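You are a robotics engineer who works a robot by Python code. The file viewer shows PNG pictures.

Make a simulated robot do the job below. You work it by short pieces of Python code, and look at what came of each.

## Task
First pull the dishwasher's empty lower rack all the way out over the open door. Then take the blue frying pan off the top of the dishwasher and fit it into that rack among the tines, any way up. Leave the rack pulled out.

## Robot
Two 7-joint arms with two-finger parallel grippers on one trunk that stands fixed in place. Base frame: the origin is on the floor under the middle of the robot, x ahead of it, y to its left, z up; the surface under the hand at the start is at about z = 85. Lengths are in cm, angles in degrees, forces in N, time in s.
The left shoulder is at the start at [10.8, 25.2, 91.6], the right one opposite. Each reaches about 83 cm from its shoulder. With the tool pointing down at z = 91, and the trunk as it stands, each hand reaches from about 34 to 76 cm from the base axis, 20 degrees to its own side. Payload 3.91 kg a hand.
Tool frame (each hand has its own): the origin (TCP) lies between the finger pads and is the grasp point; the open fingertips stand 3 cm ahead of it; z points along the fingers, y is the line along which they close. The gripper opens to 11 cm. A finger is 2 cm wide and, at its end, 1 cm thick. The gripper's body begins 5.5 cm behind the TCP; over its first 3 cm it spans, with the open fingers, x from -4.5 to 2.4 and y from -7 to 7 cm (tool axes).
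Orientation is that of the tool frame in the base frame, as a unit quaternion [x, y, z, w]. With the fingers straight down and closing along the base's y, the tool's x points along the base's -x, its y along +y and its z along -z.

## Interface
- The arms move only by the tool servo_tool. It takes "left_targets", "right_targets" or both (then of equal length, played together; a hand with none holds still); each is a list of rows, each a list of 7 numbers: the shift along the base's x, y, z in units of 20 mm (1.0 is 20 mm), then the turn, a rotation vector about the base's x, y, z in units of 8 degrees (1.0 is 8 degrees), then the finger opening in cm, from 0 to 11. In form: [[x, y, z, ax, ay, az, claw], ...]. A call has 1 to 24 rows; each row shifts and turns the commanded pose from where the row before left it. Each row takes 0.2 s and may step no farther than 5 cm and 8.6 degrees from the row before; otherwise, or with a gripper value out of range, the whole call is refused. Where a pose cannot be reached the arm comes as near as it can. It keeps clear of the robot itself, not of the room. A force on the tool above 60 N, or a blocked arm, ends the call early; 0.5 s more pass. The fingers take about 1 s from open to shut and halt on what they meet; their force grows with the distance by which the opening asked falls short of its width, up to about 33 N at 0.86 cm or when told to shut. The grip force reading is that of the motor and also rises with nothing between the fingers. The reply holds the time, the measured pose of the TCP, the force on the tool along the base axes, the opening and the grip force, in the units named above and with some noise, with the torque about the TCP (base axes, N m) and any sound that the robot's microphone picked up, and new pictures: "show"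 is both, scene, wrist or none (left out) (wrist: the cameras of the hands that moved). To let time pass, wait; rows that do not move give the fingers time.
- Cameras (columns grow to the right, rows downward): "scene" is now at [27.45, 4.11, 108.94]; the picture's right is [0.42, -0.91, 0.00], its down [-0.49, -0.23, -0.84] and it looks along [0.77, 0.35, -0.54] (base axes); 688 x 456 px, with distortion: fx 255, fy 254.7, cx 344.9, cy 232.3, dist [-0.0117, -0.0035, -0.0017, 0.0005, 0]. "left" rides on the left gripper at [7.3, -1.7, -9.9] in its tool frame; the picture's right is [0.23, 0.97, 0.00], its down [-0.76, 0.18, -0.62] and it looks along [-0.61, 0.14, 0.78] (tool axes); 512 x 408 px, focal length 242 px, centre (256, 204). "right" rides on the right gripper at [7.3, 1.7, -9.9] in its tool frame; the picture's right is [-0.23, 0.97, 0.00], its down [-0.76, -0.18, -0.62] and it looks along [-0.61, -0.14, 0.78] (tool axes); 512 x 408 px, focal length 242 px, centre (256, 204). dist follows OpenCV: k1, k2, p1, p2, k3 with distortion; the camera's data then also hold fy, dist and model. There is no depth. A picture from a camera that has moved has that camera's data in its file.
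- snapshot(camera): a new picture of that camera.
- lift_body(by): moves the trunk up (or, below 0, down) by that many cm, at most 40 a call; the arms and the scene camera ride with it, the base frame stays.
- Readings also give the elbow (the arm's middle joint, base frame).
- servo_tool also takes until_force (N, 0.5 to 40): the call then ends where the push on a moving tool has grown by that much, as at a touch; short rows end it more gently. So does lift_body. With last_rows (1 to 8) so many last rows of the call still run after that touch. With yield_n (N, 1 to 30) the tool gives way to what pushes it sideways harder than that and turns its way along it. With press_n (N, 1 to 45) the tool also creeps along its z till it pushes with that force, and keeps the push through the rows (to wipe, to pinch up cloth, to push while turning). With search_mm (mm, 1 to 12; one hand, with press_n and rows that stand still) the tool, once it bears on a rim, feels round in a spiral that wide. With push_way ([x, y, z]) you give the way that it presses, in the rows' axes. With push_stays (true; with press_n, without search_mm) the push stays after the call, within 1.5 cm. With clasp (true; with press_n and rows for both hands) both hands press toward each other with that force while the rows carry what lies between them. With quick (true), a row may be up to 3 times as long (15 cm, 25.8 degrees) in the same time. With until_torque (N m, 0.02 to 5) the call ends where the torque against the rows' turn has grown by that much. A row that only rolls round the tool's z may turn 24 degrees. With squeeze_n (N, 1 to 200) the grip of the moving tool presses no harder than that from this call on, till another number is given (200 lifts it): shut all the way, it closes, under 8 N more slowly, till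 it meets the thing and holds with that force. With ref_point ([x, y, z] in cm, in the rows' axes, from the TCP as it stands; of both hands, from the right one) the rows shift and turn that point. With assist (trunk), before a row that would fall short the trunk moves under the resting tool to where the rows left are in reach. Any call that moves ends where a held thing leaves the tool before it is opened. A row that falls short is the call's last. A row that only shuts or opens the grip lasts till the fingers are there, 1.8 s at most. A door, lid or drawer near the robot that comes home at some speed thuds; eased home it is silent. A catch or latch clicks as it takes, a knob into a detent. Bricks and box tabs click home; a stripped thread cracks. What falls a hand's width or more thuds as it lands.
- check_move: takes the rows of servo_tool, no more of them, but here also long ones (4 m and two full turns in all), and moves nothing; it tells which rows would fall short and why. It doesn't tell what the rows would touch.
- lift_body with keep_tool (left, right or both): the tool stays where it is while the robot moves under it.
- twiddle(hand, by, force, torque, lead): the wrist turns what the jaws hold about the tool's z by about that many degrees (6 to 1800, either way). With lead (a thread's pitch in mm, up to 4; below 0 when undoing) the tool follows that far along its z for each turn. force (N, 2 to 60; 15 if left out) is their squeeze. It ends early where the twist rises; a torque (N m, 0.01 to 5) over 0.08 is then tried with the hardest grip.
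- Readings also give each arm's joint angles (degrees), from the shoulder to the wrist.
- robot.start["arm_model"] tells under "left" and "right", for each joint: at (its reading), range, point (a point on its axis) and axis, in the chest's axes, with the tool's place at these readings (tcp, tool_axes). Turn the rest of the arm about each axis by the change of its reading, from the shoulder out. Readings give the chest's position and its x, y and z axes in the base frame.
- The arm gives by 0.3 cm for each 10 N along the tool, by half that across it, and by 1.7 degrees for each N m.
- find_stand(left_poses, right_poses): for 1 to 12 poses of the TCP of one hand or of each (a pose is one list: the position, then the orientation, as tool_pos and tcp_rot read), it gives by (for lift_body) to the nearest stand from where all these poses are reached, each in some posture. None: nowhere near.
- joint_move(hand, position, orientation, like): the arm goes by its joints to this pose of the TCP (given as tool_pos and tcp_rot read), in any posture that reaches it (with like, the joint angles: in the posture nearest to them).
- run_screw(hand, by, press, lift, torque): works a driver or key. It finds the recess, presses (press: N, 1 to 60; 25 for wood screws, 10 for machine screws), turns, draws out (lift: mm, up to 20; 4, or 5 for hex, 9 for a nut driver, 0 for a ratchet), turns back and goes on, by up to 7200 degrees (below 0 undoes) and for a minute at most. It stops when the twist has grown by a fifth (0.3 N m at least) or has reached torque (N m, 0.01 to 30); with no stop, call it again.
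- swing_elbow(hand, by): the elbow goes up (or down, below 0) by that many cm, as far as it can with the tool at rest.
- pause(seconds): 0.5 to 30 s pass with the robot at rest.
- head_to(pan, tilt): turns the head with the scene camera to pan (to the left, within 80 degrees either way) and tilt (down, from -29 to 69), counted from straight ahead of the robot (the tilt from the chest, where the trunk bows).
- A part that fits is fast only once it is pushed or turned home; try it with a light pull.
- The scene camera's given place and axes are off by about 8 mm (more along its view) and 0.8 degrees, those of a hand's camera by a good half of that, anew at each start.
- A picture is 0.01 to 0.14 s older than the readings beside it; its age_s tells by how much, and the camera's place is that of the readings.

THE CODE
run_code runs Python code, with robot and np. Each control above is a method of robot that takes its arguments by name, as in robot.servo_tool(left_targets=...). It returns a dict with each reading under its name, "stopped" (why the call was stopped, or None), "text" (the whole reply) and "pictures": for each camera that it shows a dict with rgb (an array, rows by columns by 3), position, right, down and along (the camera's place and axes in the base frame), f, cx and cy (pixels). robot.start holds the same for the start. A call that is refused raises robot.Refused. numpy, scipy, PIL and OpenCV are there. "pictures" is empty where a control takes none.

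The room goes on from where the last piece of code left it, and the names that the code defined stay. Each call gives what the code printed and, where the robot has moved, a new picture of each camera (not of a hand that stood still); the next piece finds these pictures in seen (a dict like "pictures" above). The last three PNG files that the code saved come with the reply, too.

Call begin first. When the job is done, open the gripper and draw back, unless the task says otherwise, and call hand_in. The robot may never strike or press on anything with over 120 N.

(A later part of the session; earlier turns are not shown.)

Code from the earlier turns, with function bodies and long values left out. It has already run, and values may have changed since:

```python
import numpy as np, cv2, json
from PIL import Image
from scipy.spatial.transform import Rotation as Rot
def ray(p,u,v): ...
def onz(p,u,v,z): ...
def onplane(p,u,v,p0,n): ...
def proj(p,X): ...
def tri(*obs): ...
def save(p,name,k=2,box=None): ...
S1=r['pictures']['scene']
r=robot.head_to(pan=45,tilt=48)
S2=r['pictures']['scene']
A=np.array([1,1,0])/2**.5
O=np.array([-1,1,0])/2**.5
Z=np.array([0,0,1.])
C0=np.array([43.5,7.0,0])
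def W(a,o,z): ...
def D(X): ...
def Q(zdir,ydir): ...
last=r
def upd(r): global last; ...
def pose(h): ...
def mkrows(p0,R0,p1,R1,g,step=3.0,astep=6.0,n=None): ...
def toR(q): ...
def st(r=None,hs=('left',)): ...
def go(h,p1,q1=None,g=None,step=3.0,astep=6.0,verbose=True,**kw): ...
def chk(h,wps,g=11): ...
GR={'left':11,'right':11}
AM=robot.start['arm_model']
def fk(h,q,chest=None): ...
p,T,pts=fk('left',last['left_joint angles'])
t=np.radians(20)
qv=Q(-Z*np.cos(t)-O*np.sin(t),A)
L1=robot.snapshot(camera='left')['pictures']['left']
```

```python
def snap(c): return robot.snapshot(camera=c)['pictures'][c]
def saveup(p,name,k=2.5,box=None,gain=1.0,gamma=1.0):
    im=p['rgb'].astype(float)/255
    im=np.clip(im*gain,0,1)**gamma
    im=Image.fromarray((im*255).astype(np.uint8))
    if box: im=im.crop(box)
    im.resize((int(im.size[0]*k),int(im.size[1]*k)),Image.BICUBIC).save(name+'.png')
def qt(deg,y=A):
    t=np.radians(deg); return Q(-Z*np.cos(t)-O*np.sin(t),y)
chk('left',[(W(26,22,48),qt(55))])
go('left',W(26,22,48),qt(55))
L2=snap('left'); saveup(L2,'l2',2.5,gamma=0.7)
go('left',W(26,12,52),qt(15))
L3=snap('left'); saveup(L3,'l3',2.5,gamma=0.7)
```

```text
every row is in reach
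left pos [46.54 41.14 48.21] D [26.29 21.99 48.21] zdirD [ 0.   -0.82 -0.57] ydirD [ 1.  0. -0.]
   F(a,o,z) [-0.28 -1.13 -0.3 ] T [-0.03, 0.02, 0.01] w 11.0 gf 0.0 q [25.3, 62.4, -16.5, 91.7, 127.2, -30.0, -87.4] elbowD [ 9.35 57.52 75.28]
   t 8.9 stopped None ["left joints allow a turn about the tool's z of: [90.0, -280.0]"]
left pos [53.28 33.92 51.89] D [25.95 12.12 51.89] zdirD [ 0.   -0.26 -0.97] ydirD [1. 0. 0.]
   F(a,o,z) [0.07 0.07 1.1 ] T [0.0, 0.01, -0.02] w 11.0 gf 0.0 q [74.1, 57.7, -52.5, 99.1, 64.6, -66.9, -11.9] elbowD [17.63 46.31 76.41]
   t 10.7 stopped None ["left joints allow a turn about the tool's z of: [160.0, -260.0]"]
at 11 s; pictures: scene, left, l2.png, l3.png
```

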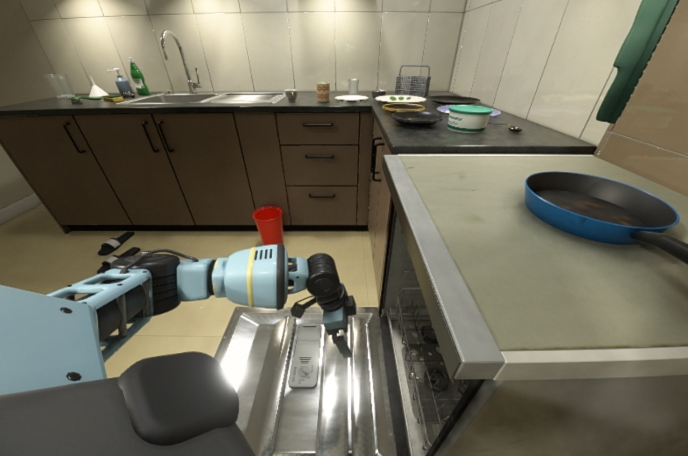

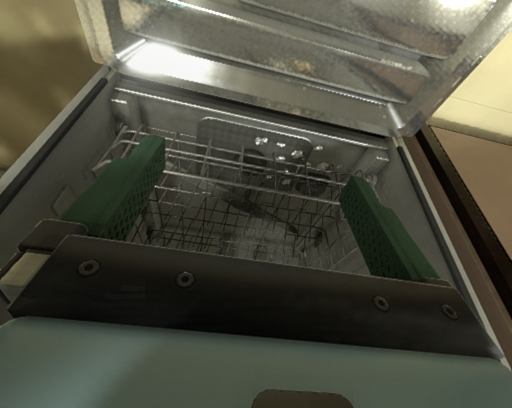

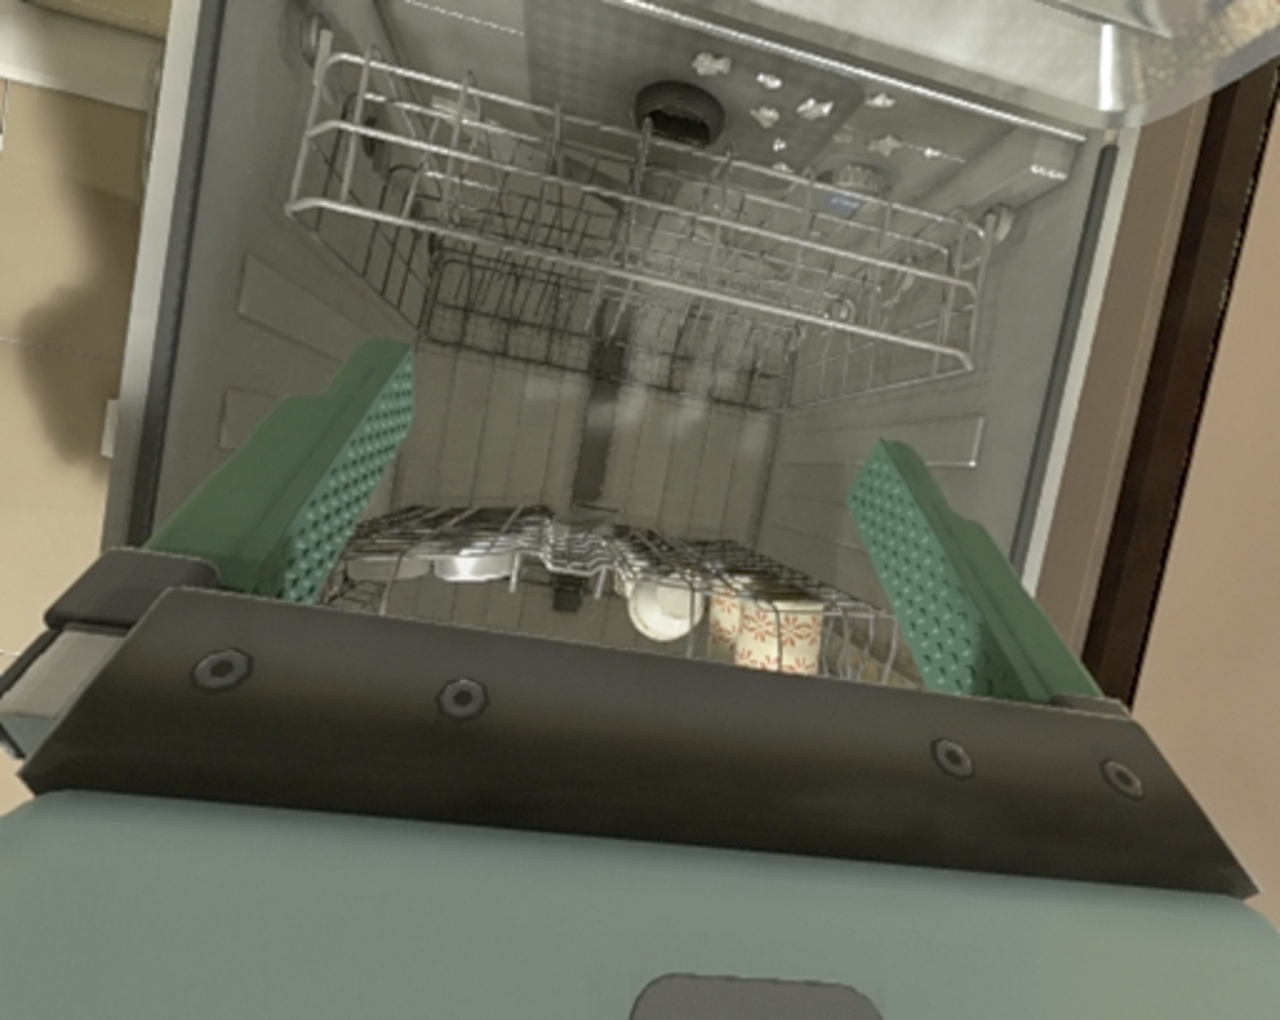

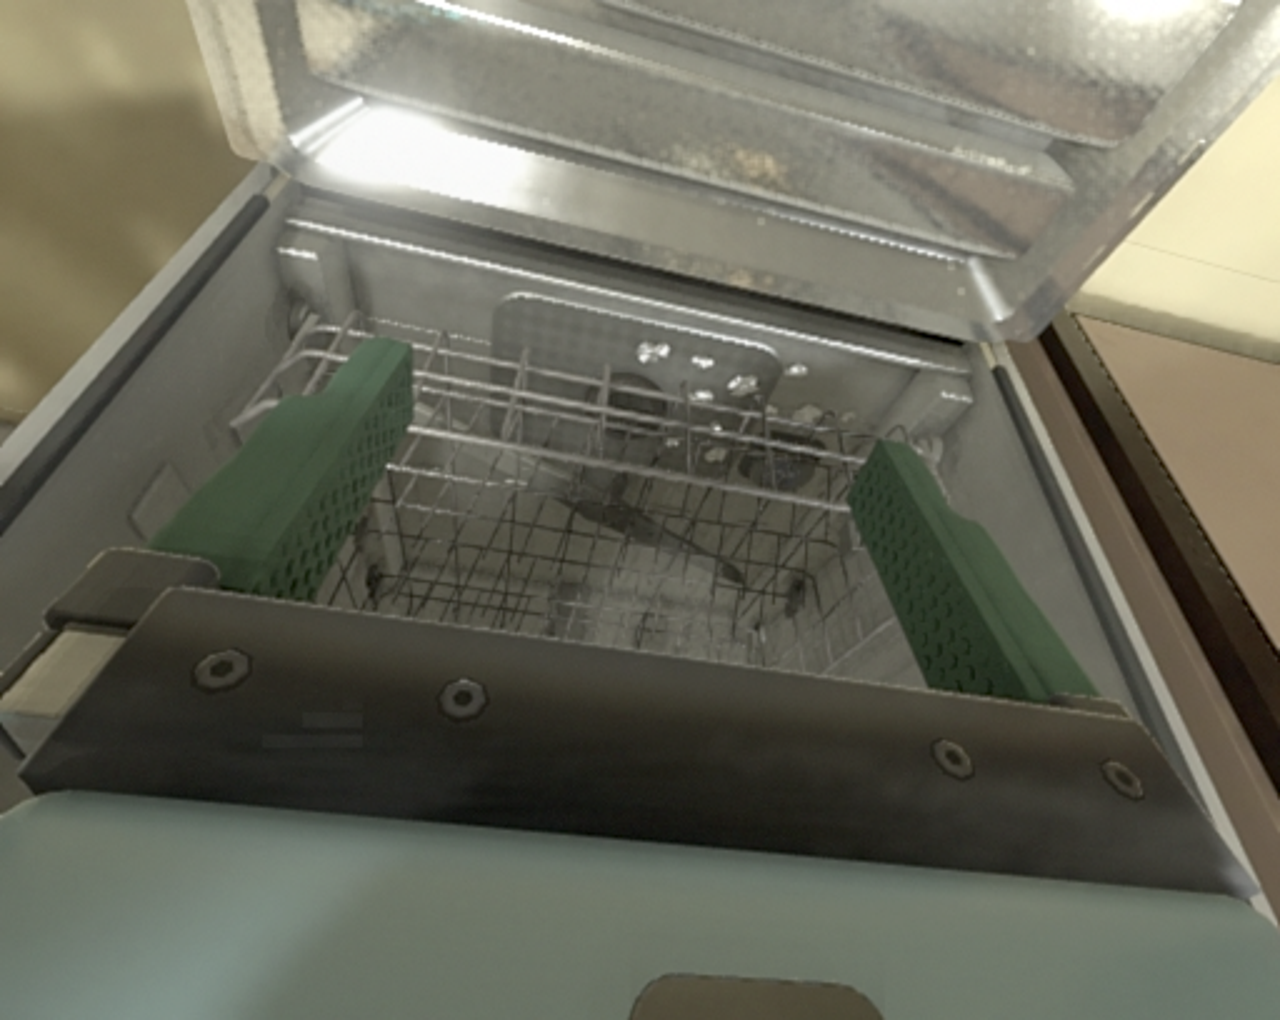

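```python
k=2.5
def px(p,u,v,k=2.5): return (p,(u+.5)/k-.5,(v+.5)/k-.5)
def lineA(*obs,dirv=A):
    # line along A: solve in (o,z)
    M=[];b=[]
    for p,u,v in obs:
        o,d=ray(p,u,v); o=D(o); d=np.array([d@O,d[2]]); d/=np.linalg.norm(d); n=np.array([-d[1],d[0]])
        M.append(n);b.append(n@o[1:])
    M=np.array(M);b=np.array(b);x=np.linalg.lstsq(M,b,rcond=None)[0]
    return x,M@x-b
print('top rail',lineA(px(L2,330,206),px(L2,640,275),px(L2,950,350),px(L3,412,430),px(L3,640,470),px(L3,850,510),px(L1,414,398),px(L1,640,437),px(L1,838,473)))
print('mid rail',lineA(px(L2,340,125),px(L2,640,202),px(L2,950,280),px(L3,412,378),px(L3,640,420),px(L3,850,461),px(L1,414,357),px(L1,640,395),px(L1,810,432)))
X,e=tri(px(L2,290,208),px(L3,235,425));print('corner',D(X),e)
X,e=tri(px(L2,1083,140),px(L3,968,368),px(L1,868,352));print('tub lip far',D(X),e)
X,e=tri(px(L2,1108,150),px(L3,1000,372),px(L1,885,350));print('seal far bottom',D(X),e)
X,e=tri(px(L3,262,200),px(L1,322,228));print('seal near bottom',D(X),e)
for u,v in [(290,208),(970,362),(350,200),(455,235),(550,255),(630,272),(712,292),(795,312),(870,330),(940,348)]:
    print(u,v,D(onplane(*px(L2,u,v),W(0,-6,0),O)))
```

```text
top rail (array([-7.14, 34.42]), array([ 0.23, -0.11, -0.1 ,  0.28,  0.04,  0.01,  0.19, -0.18, -0.36]))
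mid rail (array([-7.73, 29.32]), array([ 0.1 ,  0.05, -0.1 ,  0.39,  0.09, -0.05,  0.2 , -0.47, -0.22]))
corner [  3.93 -10.35  34.36] [0.07, 0.07]
tub lip far [55.59 -4.76 19.05] [0.09, 0.24, 0.15]
seal far bottom [56.64 -3.34 20.3 ] [0.13, 0.25, 0.21]
seal near bottom [ 1.59 -3.7  20.31] [0.03, 0.03]
290 208 [ 5.88 -6.   35.69]
970 362 [51.71 -6.   35.18]
350 200 [ 9.16 -6.   34.39]
455 235 [15.57 -6.   34.96]
550 255 [21.53 -6.   34.78]
630 272 [26.76 -6.   34.64]
712 292 [32.37 -6.   34.65]
795 312 [38.28 -6.   34.65]
870 330 [43.83 -6.   34.64]
940 348 [49.23 -6.   34.71]
at 11 s; pictures: none, as the robot has not moved
```

```python
for u,v in [(550,565),(420,510),(700,545),(800,600)]:
    print(u,v,D(onplane(*px(L2,u,v),W(0,-8,0),O)),D(onplane(*px(L2,u,v),W(0,-50,0),O)))
def qg(deg,lean=0):
    t=np.radians(deg); z=-Z*np.cos(t)-O*np.sin(t); y=O*np.cos(t)-Z*np.sin(t)
    l=np.radians(lean); z=z*np.cos(l)+A*np.sin(l)
    return Q(z,y)
for lean in (0,10):
  for a in (24,29.5):
    print(a,lean)
    chk('left',[(W(a,8,50),qg(35,lean)),(W(a,-7,34.5),qg(35,lean)),(W(a,48,34.5),qg(35,lean))])
```

```text
550 565 [25.14 -8.   54.86] [ 25.69 -50.    61.76]
420 510 [15.92 -8.   52.63] [  7.3  -50.    57.32]
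700 545 [35.42 -8.   51.63] [ 46.16 -50.    55.33]
800 600 [43.7  -8.   54.36] [ 62.67 -50.    60.75]
24 0
every row is in reach
29.5 0
left hand would fall short: row 7 (row 7: the arm is stretched; short by 1.7 cm and 0.0 degrees; another posture of the arm reaches the last pose; with assist the robot looks for a place from which the rows are in reach)
24 10
every row is in reach
29.5 10
every row is in reach
at 11 s; pictures: scene
```

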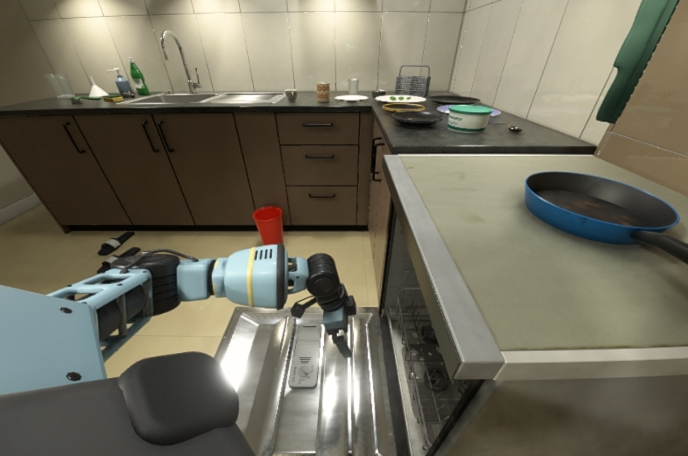

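```python
qG=qg(35,8); zG=Rot.from_quat(qG).as_matrix()[:,2]
go('left',W(24,10,50),qG)
L4=snap('left'); saveup(L4,'l4',2.5,gamma=0.7)
go('left',W(24.3,-7.1,34.4)-9*zG,qG,g=7,until_force=8)
L5=snap('left'); saveup(L5,'l5',2.5,gamma=0.7)
```

```text
left pos [53.35 30.94 50.06] D [23.89  9.96 50.06] zdirD [ 0.14 -0.57 -0.81] ydirD [ 0.    0.82 -0.58]
   F(a,o,z) [ 0.28 -0.71 -0.1 ] T [-0.02, -0.01, -0.01] w 11.0 gf 0.0 q [51.1, 53.9, -34.2, 105.2, 49.4, -46.5, 80.2] elbowD [12.37 50.01 71.28]
   t 14.3 stopped None ["left joints allow a turn about the tool's z of: [340.0, -160.0]"]
left pos [61.34 21.96 41.84] D [23.19 -2.04 41.84] zdirD [ 0.13 -0.57 -0.81] ydirD [ 0.    0.82 -0.57]
   F(a,o,z) [-0.07 -0.21  0.3 ] T [0.01, -0.03, -0.01] w 7.02 gf 0.0 q [63.6, 29.8, -41.6, 78.0, 40.8, -44.5, 73.7] elbowD [10.   36.53 64.94]
   t 20.6 stopped None ["left joints allow a turn about the tool's z of: [360.0, -150.0]"]
at 21 s; pictures: scene, left, l4.png, l5.png
```

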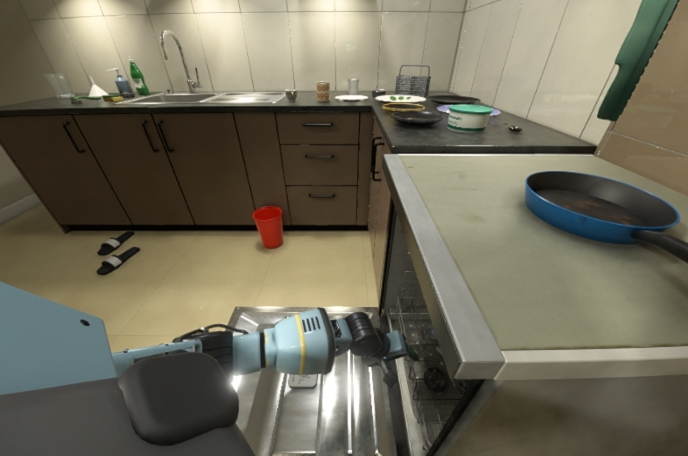

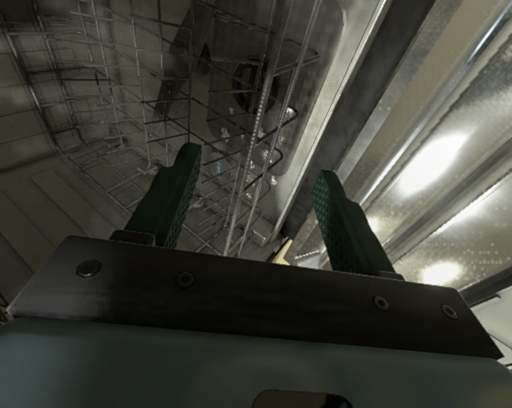

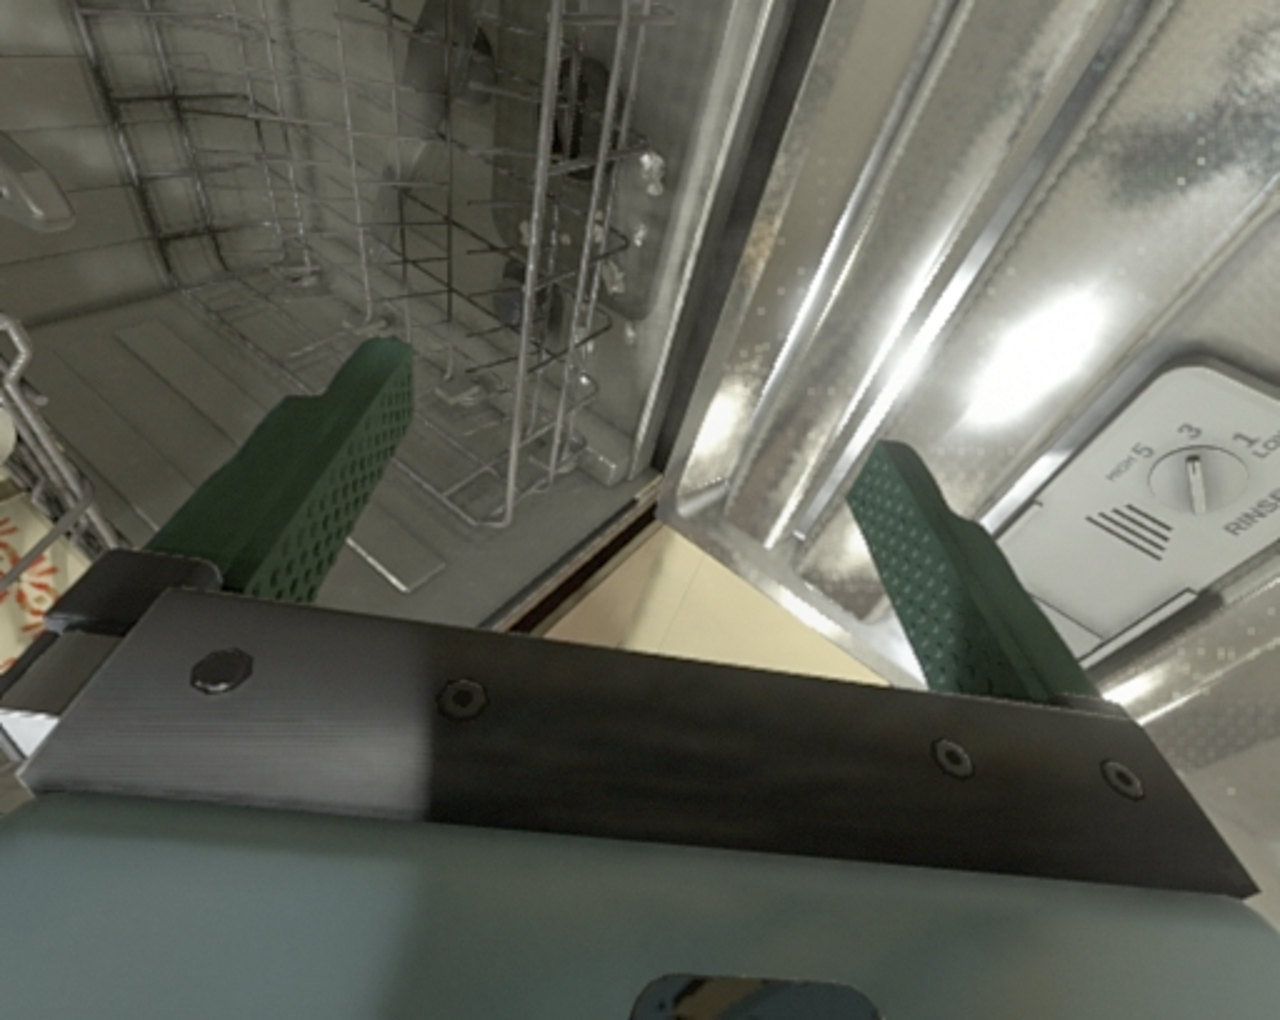

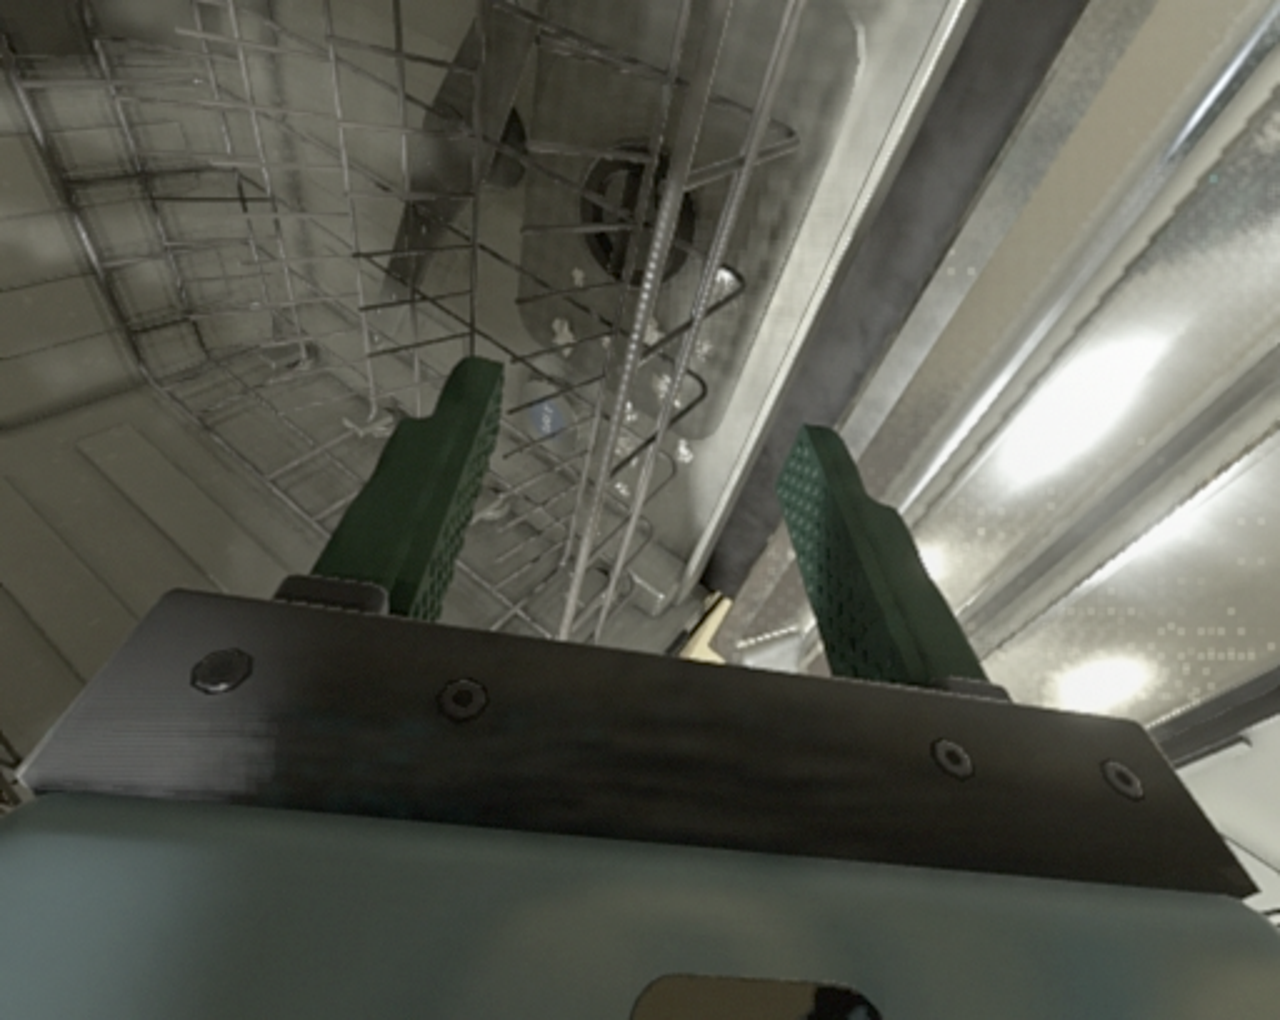

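```python
x,e=lineA(px(L2,640,275),px(L2,455,235),px(L3,412,430),px(L3,640,470),px(L1,414,398),px(L5,678,180),px(L5,650,290),px(L5,575,600),px(L5,718,10),px(L4,555,20),px(L4,540,170),px(L4,515,470))
print(x,e)
for p,u,v in [(L5,680,190),(L5,635,365),(L5,607,478),(L4,553,20),(L4,540,173),(L4,531,292),(L4,523,378)]:
    print(D(onplane(*px(p,u,v),W(0,x[0],x[1]),zG-A*(zG@A))))
def overlay(p,name,pts=(),lines=(),k=2.5,gamma=0.7,box=None):
    im=(p['rgb'].astype(float)/255)**gamma
    im=cv2.resize((im*255).astype(np.uint8),None,fx=k,fy=k,interpolation=cv2.INTER_CUBIC)
    f=lambda X:((proj(p,X)+.5)*k-.5)
    for X in pts:
        u,v=f(X)[0]; cv2.circle(im,(int(round(u)),int(round(v))),4,(255,0,0),1,cv2.LINE_AA)
    for L in lines:
        uv=f(L); cv2.polylines(im,[np.round(uv*8).astype(np.int32)],False,(0,255,255),1,cv2.LINE_AA,3)
    im=Image.fromarray(im)
    if box: im=im.crop(box)
    im.save(name+'.png')
overlay(L5,'o5',pts=[W(a,x[0],x[1]) for a in (21.5,24.3,27,32.5,38)]+[W(a,-7.7,29.3) for a in (21.5,27,32.5,38)])
```

```text
[-7.11 34.56] [-0.24  0.04  0.19 -0.05  0.09 -0.06 -0.05 -0.2   0.01  0.17  0.18 -0.12]
[20.13 -6.97 34.46]
[25.78 -6.97 34.46]
[31.15 -6.93 34.44]
[20.18 -7.32 34.71]
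[26.01 -7.25 34.66]
[32.09 -7.13 34.58]
[37.78 -7.1  34.55]
at 21 s; pictures: o5.png
```

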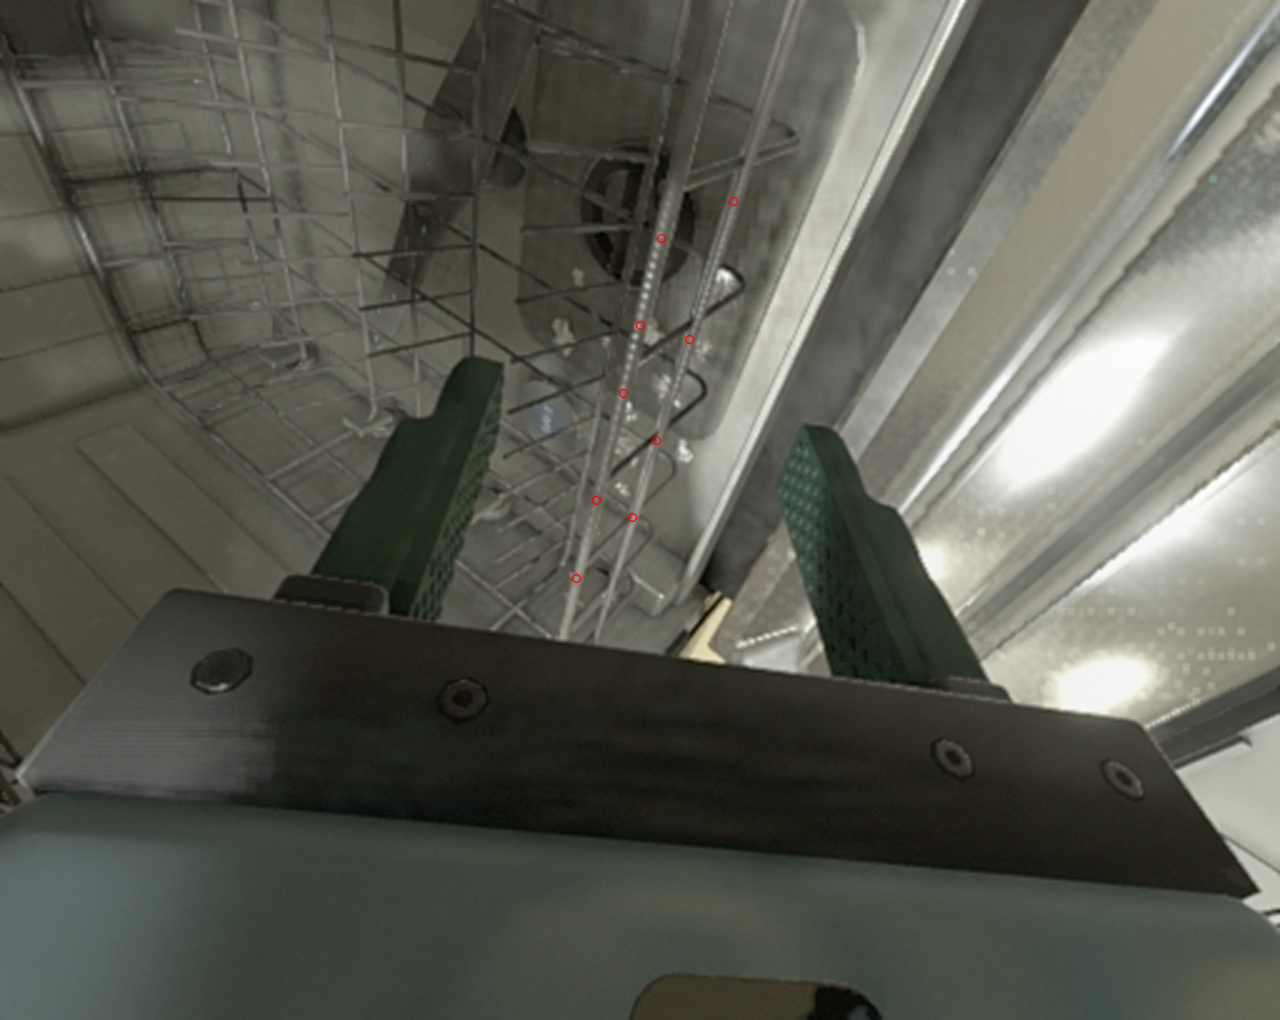

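```python
print(lineA(px(L5,522,230),px(L5,518,300),px(L5,510,412),px(L4,468,253),px(L4,468,295),px(L4,466,372)))
print(lineA(px(L5,353,255),px(L5,360,308),px(L5,368,353),px(L4,382,185),px(L4,382,222),px(L4,382,262)))
for lean in (8,12):
    qq=qg(35,lean)
    chk('left',[(W(28.6,-7.1,34.55),qq),(W(28.6,48,34.55),qq)])
```

```text
(array([-13.34,  33.39]), array([ 0.08,  0.  , -0.07,  0.03, -0.03, -0.01]))
(array([ 6.67, 53.28]), array([-0.02, -0.01,  0.02, -0.03,  0.  ,  0.04]))
every row is in reach
every row is in reach
at 21 s; pictures: scene
```

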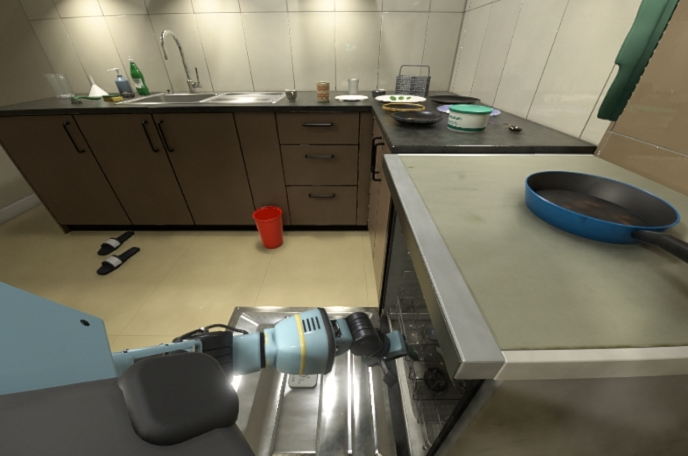

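```python
qG=qg(35,10); zG=Rot.from_quat(qG).as_matrix()[:,2]
G=W(28.6,-7.1,34.55)
go('left',G-6*zG,qG,g=4,step=1.5,until_force=8)
go('left',G-0.5*zG,qG,g=4,step=1,until_force=4)
L6=snap('left'); overlay(L6,'o6',pts=[W(a,-7.1,34.55) for a in (20.2,26,28.8,31.7,37.6)])
```

```text
left pos [65.69 23.98 39.33] D [27.7  -3.68 39.33] zdirD [ 0.17 -0.56 -0.81] ydirD [-0.    0.82 -0.57]
   F(a,o,z) [ 0.14  0.28 -0.5 ] T [0.0, -0.01, 0.01] w 4.02 gf 0.1 q [70.3, 25.0, -43.3, 60.8, 46.7, -37.7, 64.5] elbowD [10.8  32.13 65.4 ]
   t 23.2 stopped None ["left joints allow a turn about the tool's z of: [360.0, -160.0]"]
left pos [68.32 22.22 34.94] D [28.31 -6.79 34.94] zdirD [ 0.18 -0.56 -0.81] ydirD [ 0.    0.82 -0.57]
   F(a,o,z) [0.57 0.57 0.  ] T [0.03, -0.01, 0.0] w 4.02 gf 0.0 q [78.0, 12.9, -43.2, 32.9, 58.7, -28.1, 44.5] elbowD [ 9.23 24.7  67.07]
   t 25.8 stopped None ["left joints allow a turn about the tool's z of: [220.0, -140.0]"]
at 26 s; pictures: scene, left, o6.png
```

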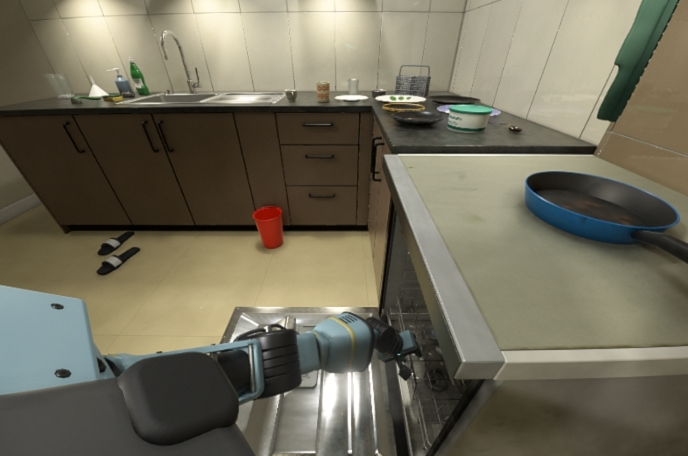

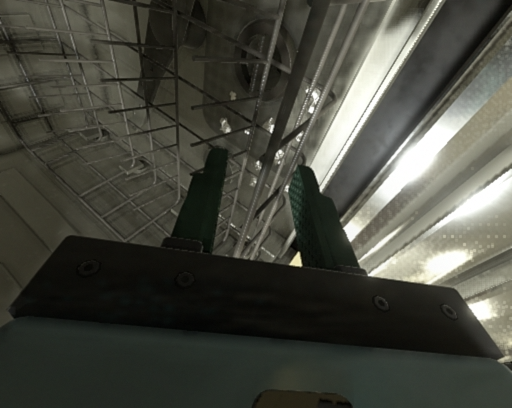

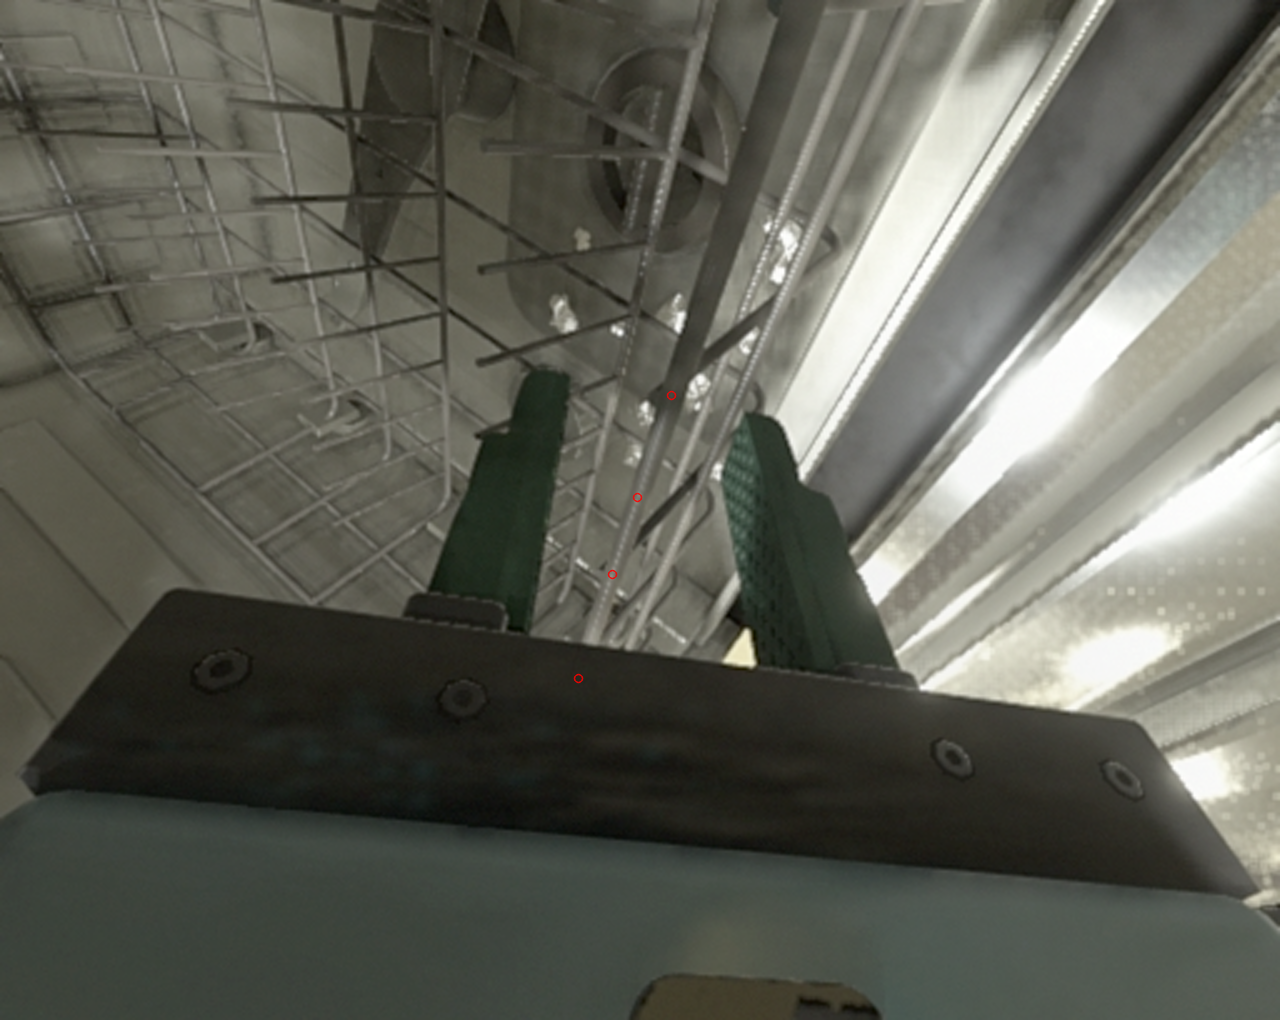

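```python
def grip(h,g,n=1,**kw):
    GR[h]=g
    r=upd(robot.servo_tool(**{h+'_targets':[[0,0,0,0,0,0,g]]*n},**kw)); st(r,(h,)); return r
grip('left',2,2)
grip('left',1,2)
grip('left',0,4)
```

```text
left pos [68.33 22.21 34.94] D [28.31 -6.8  34.94] zdirD [ 0.18 -0.56 -0.81] ydirD [ 0.    0.82 -0.57]
   F(a,o,z) [ 0.42  0.   -0.5 ] T [-0.03, -0.01, 0.01] w 2.0 gf 0.0 q [78.0, 12.9, -43.2, 32.8, 58.7, -28.1, 44.5] elbowD [ 9.23 24.7  67.07]
   t 26.6 stopped None ["left joints allow a turn about the tool's z of: [220.0, -140.0]"]
left pos [68.34 22.2  34.95] D [28.31 -6.82 34.95] zdirD [ 0.18 -0.56 -0.81] ydirD [ 0.    0.82 -0.57]
   F(a,o,z) [ 0.57 -0.71 -0.3 ] T [-0.01, -0.03, 0.02] w 1.0 gf 0.4 q [78.0, 12.9, -43.2, 32.8, 58.7, -28.1, 44.5] elbowD [ 9.23 24.7  67.07]
   t 27.4 stopped None ["left joints allow a turn about the tool's z of: [220.0, -140.0]"]
left pos [68.44 21.95 35.07] D [28.21 -7.06 35.07] zdirD [ 0.18 -0.57 -0.8 ] ydirD [ 0.    0.82 -0.58]
   F(a,o,z) [-0.57 -2.83  4.2 ] T [0.05, 0.06, 0.05] w 0.52 gf 33.1 q [78.0, 12.9, -43.1, 32.9, 58.9, -28.0, 44.4] elbowD [ 9.23 24.7  67.07]
   t 28.6 stopped None ["left joints allow a turn about the tool's z of: [220.0, -140.0]"]
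at 29 s; pictures: scene, left
```

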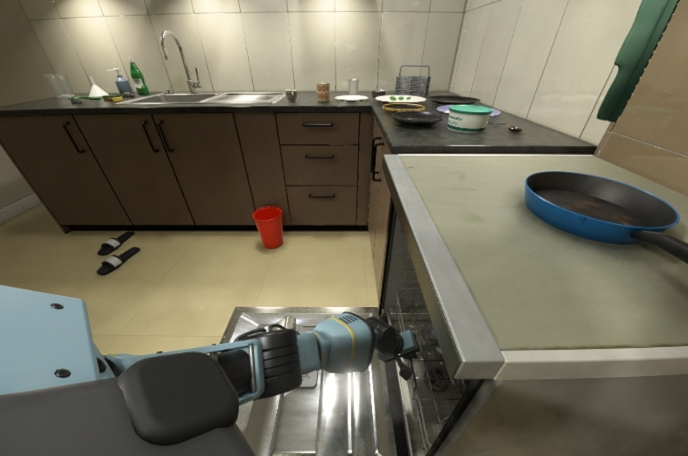

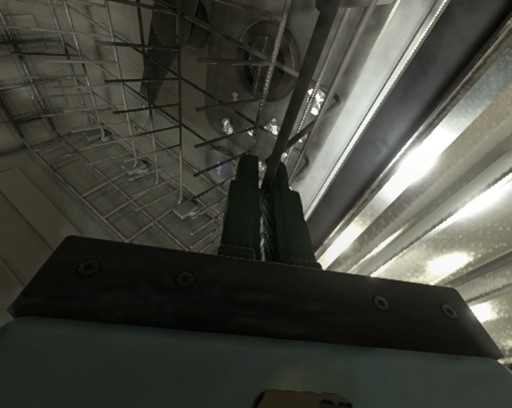

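```python
def rel(h,da=0,do=0,dz=0,step=1.0,g=None,**kw):
    p,R=pose(h); return go(h,p+da*A+do*O+dz*Z,R,g=g,step=step,**kw)
rel('left',0,3,0.2,step=0.5,until_force=15)
if not last['stopped']: rel('left',0,7,0,step=0.5,until_force=15)
```

```text
left pos [66.33 24.13 35.07] D [28.26 -4.03 35.07] zdirD [ 0.18 -0.57 -0.8 ] ydirD [-0.    0.82 -0.58]
   F(a,o,z) [ 0.21 -3.04 -2.7 ] T [0.06, -0.15, 0.16] w 0.52 gf 33.5 q [72.7, 18.9, -43.0, 44.5, 54.4, -29.9, 51.2] elbowD [ 9.26 28.71 65.65]
   t 30.4 stopped None ["left joints allow a turn about the tool's z of: [240.0, -220.0]"]
left pos [61.35 29.16 35.04] D [28.29  3.05 35.04] zdirD [ 0.18 -0.57 -0.8 ] ydirD [-0.    0.82 -0.58]
   F(a,o,z) [-0.42 -2.55 -2.4 ] T [0.12, -0.08, 0.13] w 0.52 gf 32.5 q [64.1, 29.8, -42.8, 59.5, 55.0, -30.1, 55.4] elbowD [10.25 36.48 65.02]
   t 33.6 stopped None ["left joints allow a turn about the tool's z of: [360.0, -230.0]"]
at 34 s; pictures: scene, left
```

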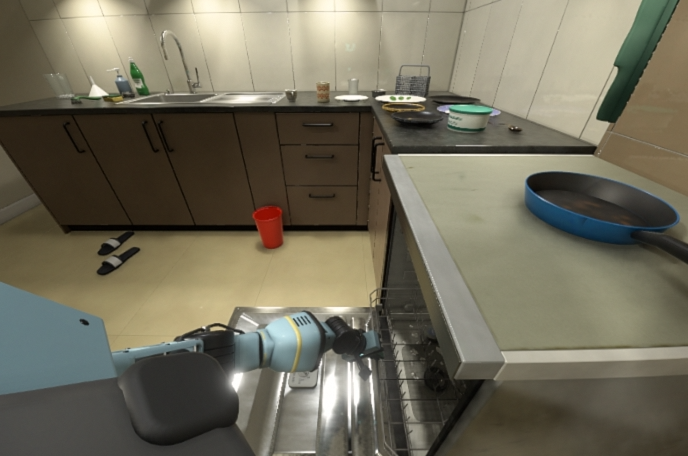

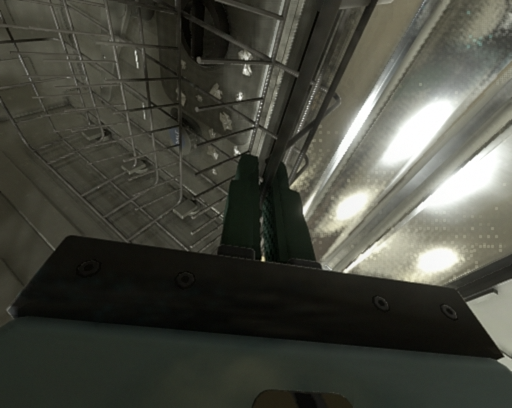

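```python
for i in range(3):
    r=rel('left',0,10,0,step=0.5,until_force=10)
    F=np.array(r['left_contact_force'])
    if r['stopped'] or np.linalg.norm(F)>12: break
```

```text
left pos [54.33 36.13 35.03] D [28.26 12.94 35.03] zdirD [ 0.18 -0.57 -0.8 ] ydirD [-0.    0.82 -0.58]
   F(a,o,z) [ 0.28 -1.7  -3.1 ] T [-0.11, 0.02, -0.08] w 0.51 gf 33.0 q [52.8, 42.1, -39.9, 71.1, 62.9, -26.6, 51.4] elbowD [10.1  45.37 66.58]
   t 38.0 stopped None ["left joints allow a turn about the tool's z of: [360.0, -240.0]"]
left pos [47.38 42.97 35.08] D [28.18 22.69 35.08] zdirD [ 0.18 -0.57 -0.8 ] ydirD [-0.    0.82 -0.58]
   F(a,o,z) [-1.56 -1.41 -2.4 ] T [-0.03, -0.08, 0.07] w 0.51 gf 32.9 q [42.6, 53.2, -38.7, 75.6, 83.3, -19.6, 35.8] elbowD [ 9.87 52.14 70.36]
   t 42.5 stopped None ["left joints allow a turn about the tool's z of: [210.0, -140.0]"]
left pos [40.4  50.01 35.03] D [28.22 32.6  35.03] zdirD [ 0.18 -0.57 -0.8 ] ydirD [ 0.    0.82 -0.58]
   F(a,o,z) [-3.46 -2.33  0.  ] T [0.04, 0.03, 0.07] w 0.51 gf 33.2 q [25.7, 55.5, -21.9, 74.0, 108.0, -23.1, 5.3] elbowD [ 6.96 56.55 71.89]
   t 46.9 stopped None ["left joints allow a turn about the tool's z of: [180.0, -200.0]"]
at 47 s; pictures: scene, left
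```

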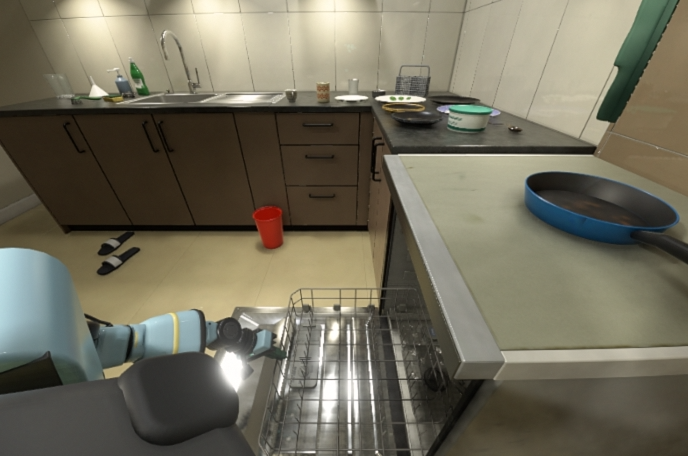

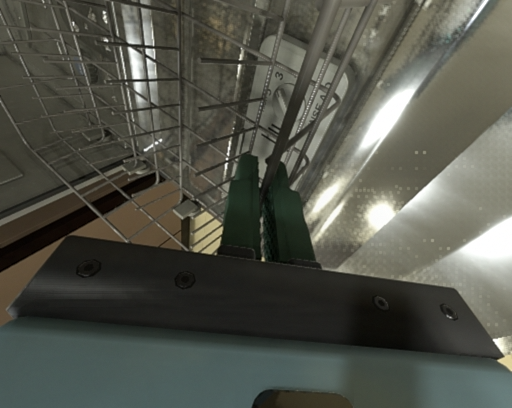

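```python
for i in range(3):
    r=rel('left',-0.1,4,0,step=0.3,until_force=6)
    F=np.array(r['left_contact_force'])
    if r['stopped'] or np.linalg.norm(F)>10: break
```

```text
left pos [37.47 52.99 35.02] D [28.26 36.78 35.02] zdirD [ 0.18 -0.57 -0.81] ydirD [ 0.    0.82 -0.57]
   F(a,o,z) [ 0.49  0.92 -1.4 ] T [-0.02, 0.06, 0.0] w 0.51 gf 32.9 q [19.5, 54.5, -13.6, 71.7, 113.8, -27.2, -4.4] elbowD [ 5.59 58.1  71.87]
   t 50.6 stopped stopped in row 14 (left hand): the force on the tool changed by as much as was asked; the commanded pose now lies on the row's line, as far along as the tool got ["left joints allow a turn about the tool's z of: [170.0, -200.0]", "stopped in row 14 (left hand): the force on the tool changed by as much as was asked; the commanded pose now lies on the row's line, as far along as the tool got"]
at 51 s; pictures: scene, left
```

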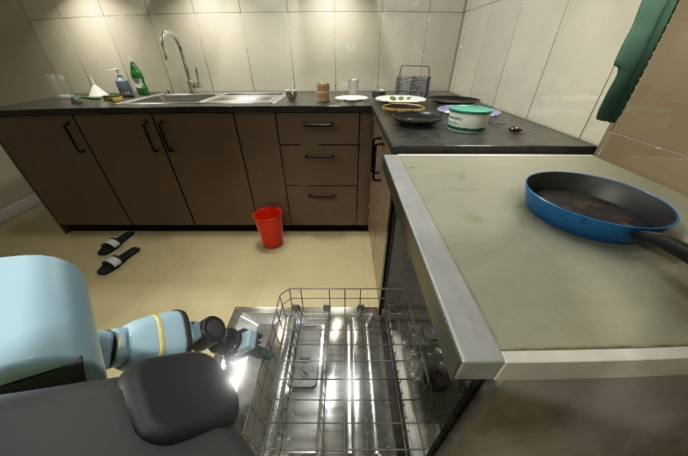

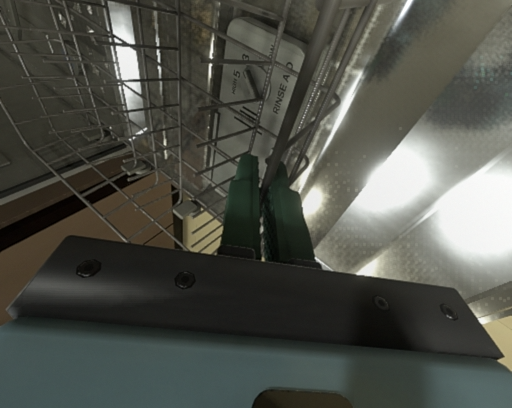

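```python
r=rel('left',0,3,0,step=0.25,until_force=12)
```

```text
left pos [35.56 54.91 35.06] D [28.26 39.49 35.06] zdirD [ 0.18 -0.57 -0.8 ] ydirD [ 0.    0.82 -0.58]
   F(a,o,z) [ 2.9  -3.75 -4.1 ] T [-0.08, -0.03, -0.01] w 0.51 gf 33.1 q [16.2, 53.4, -8.5, 69.5, 116.8, -30.5, -10.2] elbowD [ 4.87 58.8  71.75]
   t 53.5 stopped None ["left joints allow a turn about the tool's z of: [160.0, -210.0]"]
at 53 s; pictures: scene, left
```

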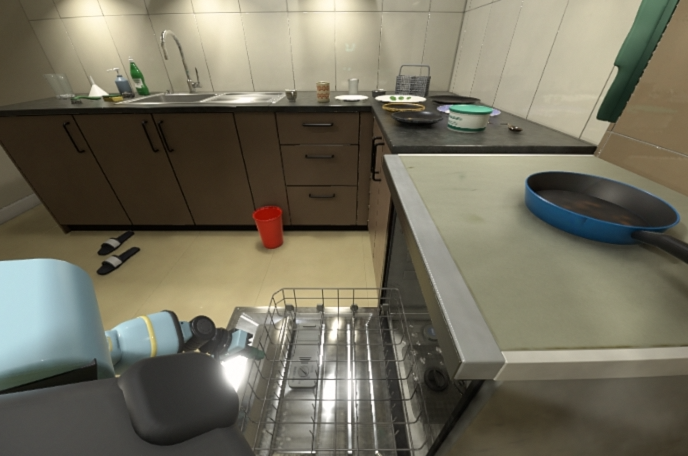

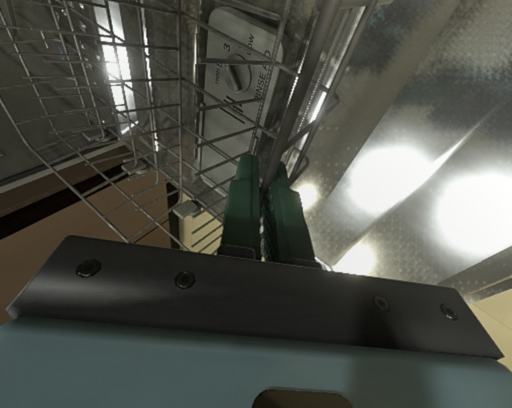

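```python
for i in range(3):
    F=np.array(last['left_contact_force'])
    r=rel('left',np.clip(F@A*0.02,-.1,.1),3,np.clip(F[2]*0.02,-.1,.1),step=0.25,until_force=12)
    F=np.array(r['left_contact_force'])
    if r['stopped'] or np.linalg.norm(F)>12: break
```

```text
left pos [33.4  57.13 35.04] D [28.31 42.59 35.04] zdirD [ 0.18 -0.57 -0.8 ] ydirD [-0.    0.82 -0.58]
   F(a,o,z) [-6.22 -2.55  4.9 ] T [-0.01, -0.09, 0.0] w 0.51 gf 33.1 q [13.8, 52.1, -3.6, 65.8, 119.7, -35.0, -16.5] elbowD [ 3.68 58.98 71.82]
   t 56.5 stopped None ["left joints allow a turn about the tool's z of: [160.0, -210.0]"]
left pos [31.32 59.23 35.02] D [28.32 45.54 35.02] zdirD [ 0.18 -0.57 -0.8 ] ydirD [ 0.    0.82 -0.58]
   F(a,o,z) [ 1.2  -2.47 -2.5 ] T [-0.02, -0.05, -0.05] w 0.51 gf 33.0 q [12.0, 51.2, 0.3, 62.3, 121.7, -38.8, -21.4] elbowD [ 3.09 59.4  71.79]
   t 59.5 stopped None ["left joints allow a turn about the tool's z of: [150.0, -210.0]"]
left pos [29.69 60.81 35.05] D [28.28 47.81 35.05] zdirD [ 0.18 -0.57 -0.8 ] ydirD [-0.    0.81 -0.58]
   F(a,o,z) [ 3.25 -1.13 -3.2 ] T [0.0, 0.0, -0.07] w 0.51 gf 33.1 q [11.6, 50.3, 3.2, 58.4, 123.0, -42.7, -25.7] elbowD [ 2.76 59.5  71.55]
   t 62.9 stopped stopped in row 13 (left hand): the force on the tool changed by as much as was asked; the commanded pose now lies on the row's line, as far along as the tool got ["left joints allow a turn about the tool's z of: [150.0, -210.0]", "stopped in row 13 (left hand): the force on the tool changed by as much as was asked; the commanded pose now lies on the row's line, as far along as the tool got"]
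at 63 s; pictures: scene, left
```

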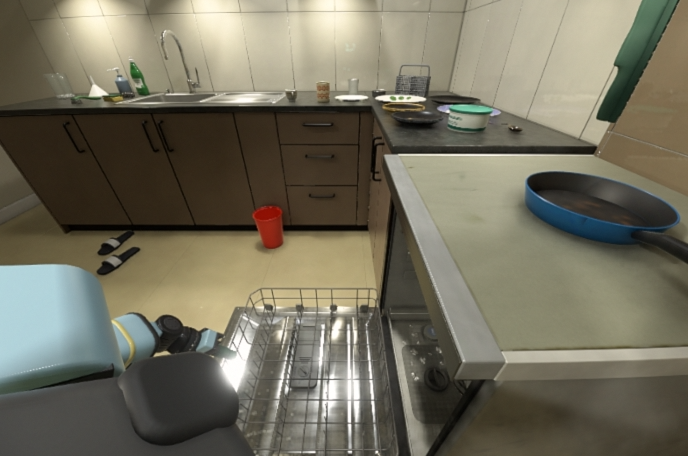

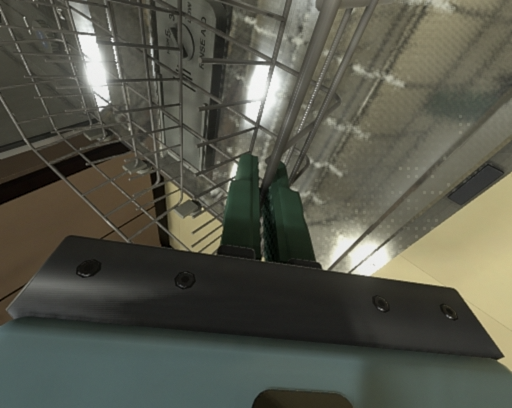

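```python
def stepD(h,da,do,dz,hold=3,**kw):
    d=(da*A+do*O+dz*Z)/2
    rows=[[float(d[0]),float(d[1]),float(d[2]),0,0,0,GR[h]]]+[[0,0,0,0,0,0,GR[h]]]*hold
    r=upd(robot.servo_tool(**{h+'_targets':rows},**kw))
    F=np.array(r[h+'_contact_force'])
    print('D',D(r[h+'_tool_pos']),'F',np.array([F@A,F@O,F[2]]),'T',r[h+'_ft_torque'],'w',r[h+'_width'],r['stopped'],[l for l in r['text'].split('\n') if 'sound' in l or 'hear' in l])
    return np.array([F@A,F@O,F[2]])
for i in range(8):
    F=stepD('left',0,0.3,0)
    if F[1]<-10: break
```

```text
D [28.28 47.81 35.05] F [ 2.76 -6.01 -4.1 ] T [-0.05, -0.04, 0.01] w 0.51 None []
D [28.28 47.81 35.05] F [  1.2  -13.22  -3.8 ] T [0.0, 0.04, 0.06] w 0.51 None []
at 65 s; pictures: scene
```

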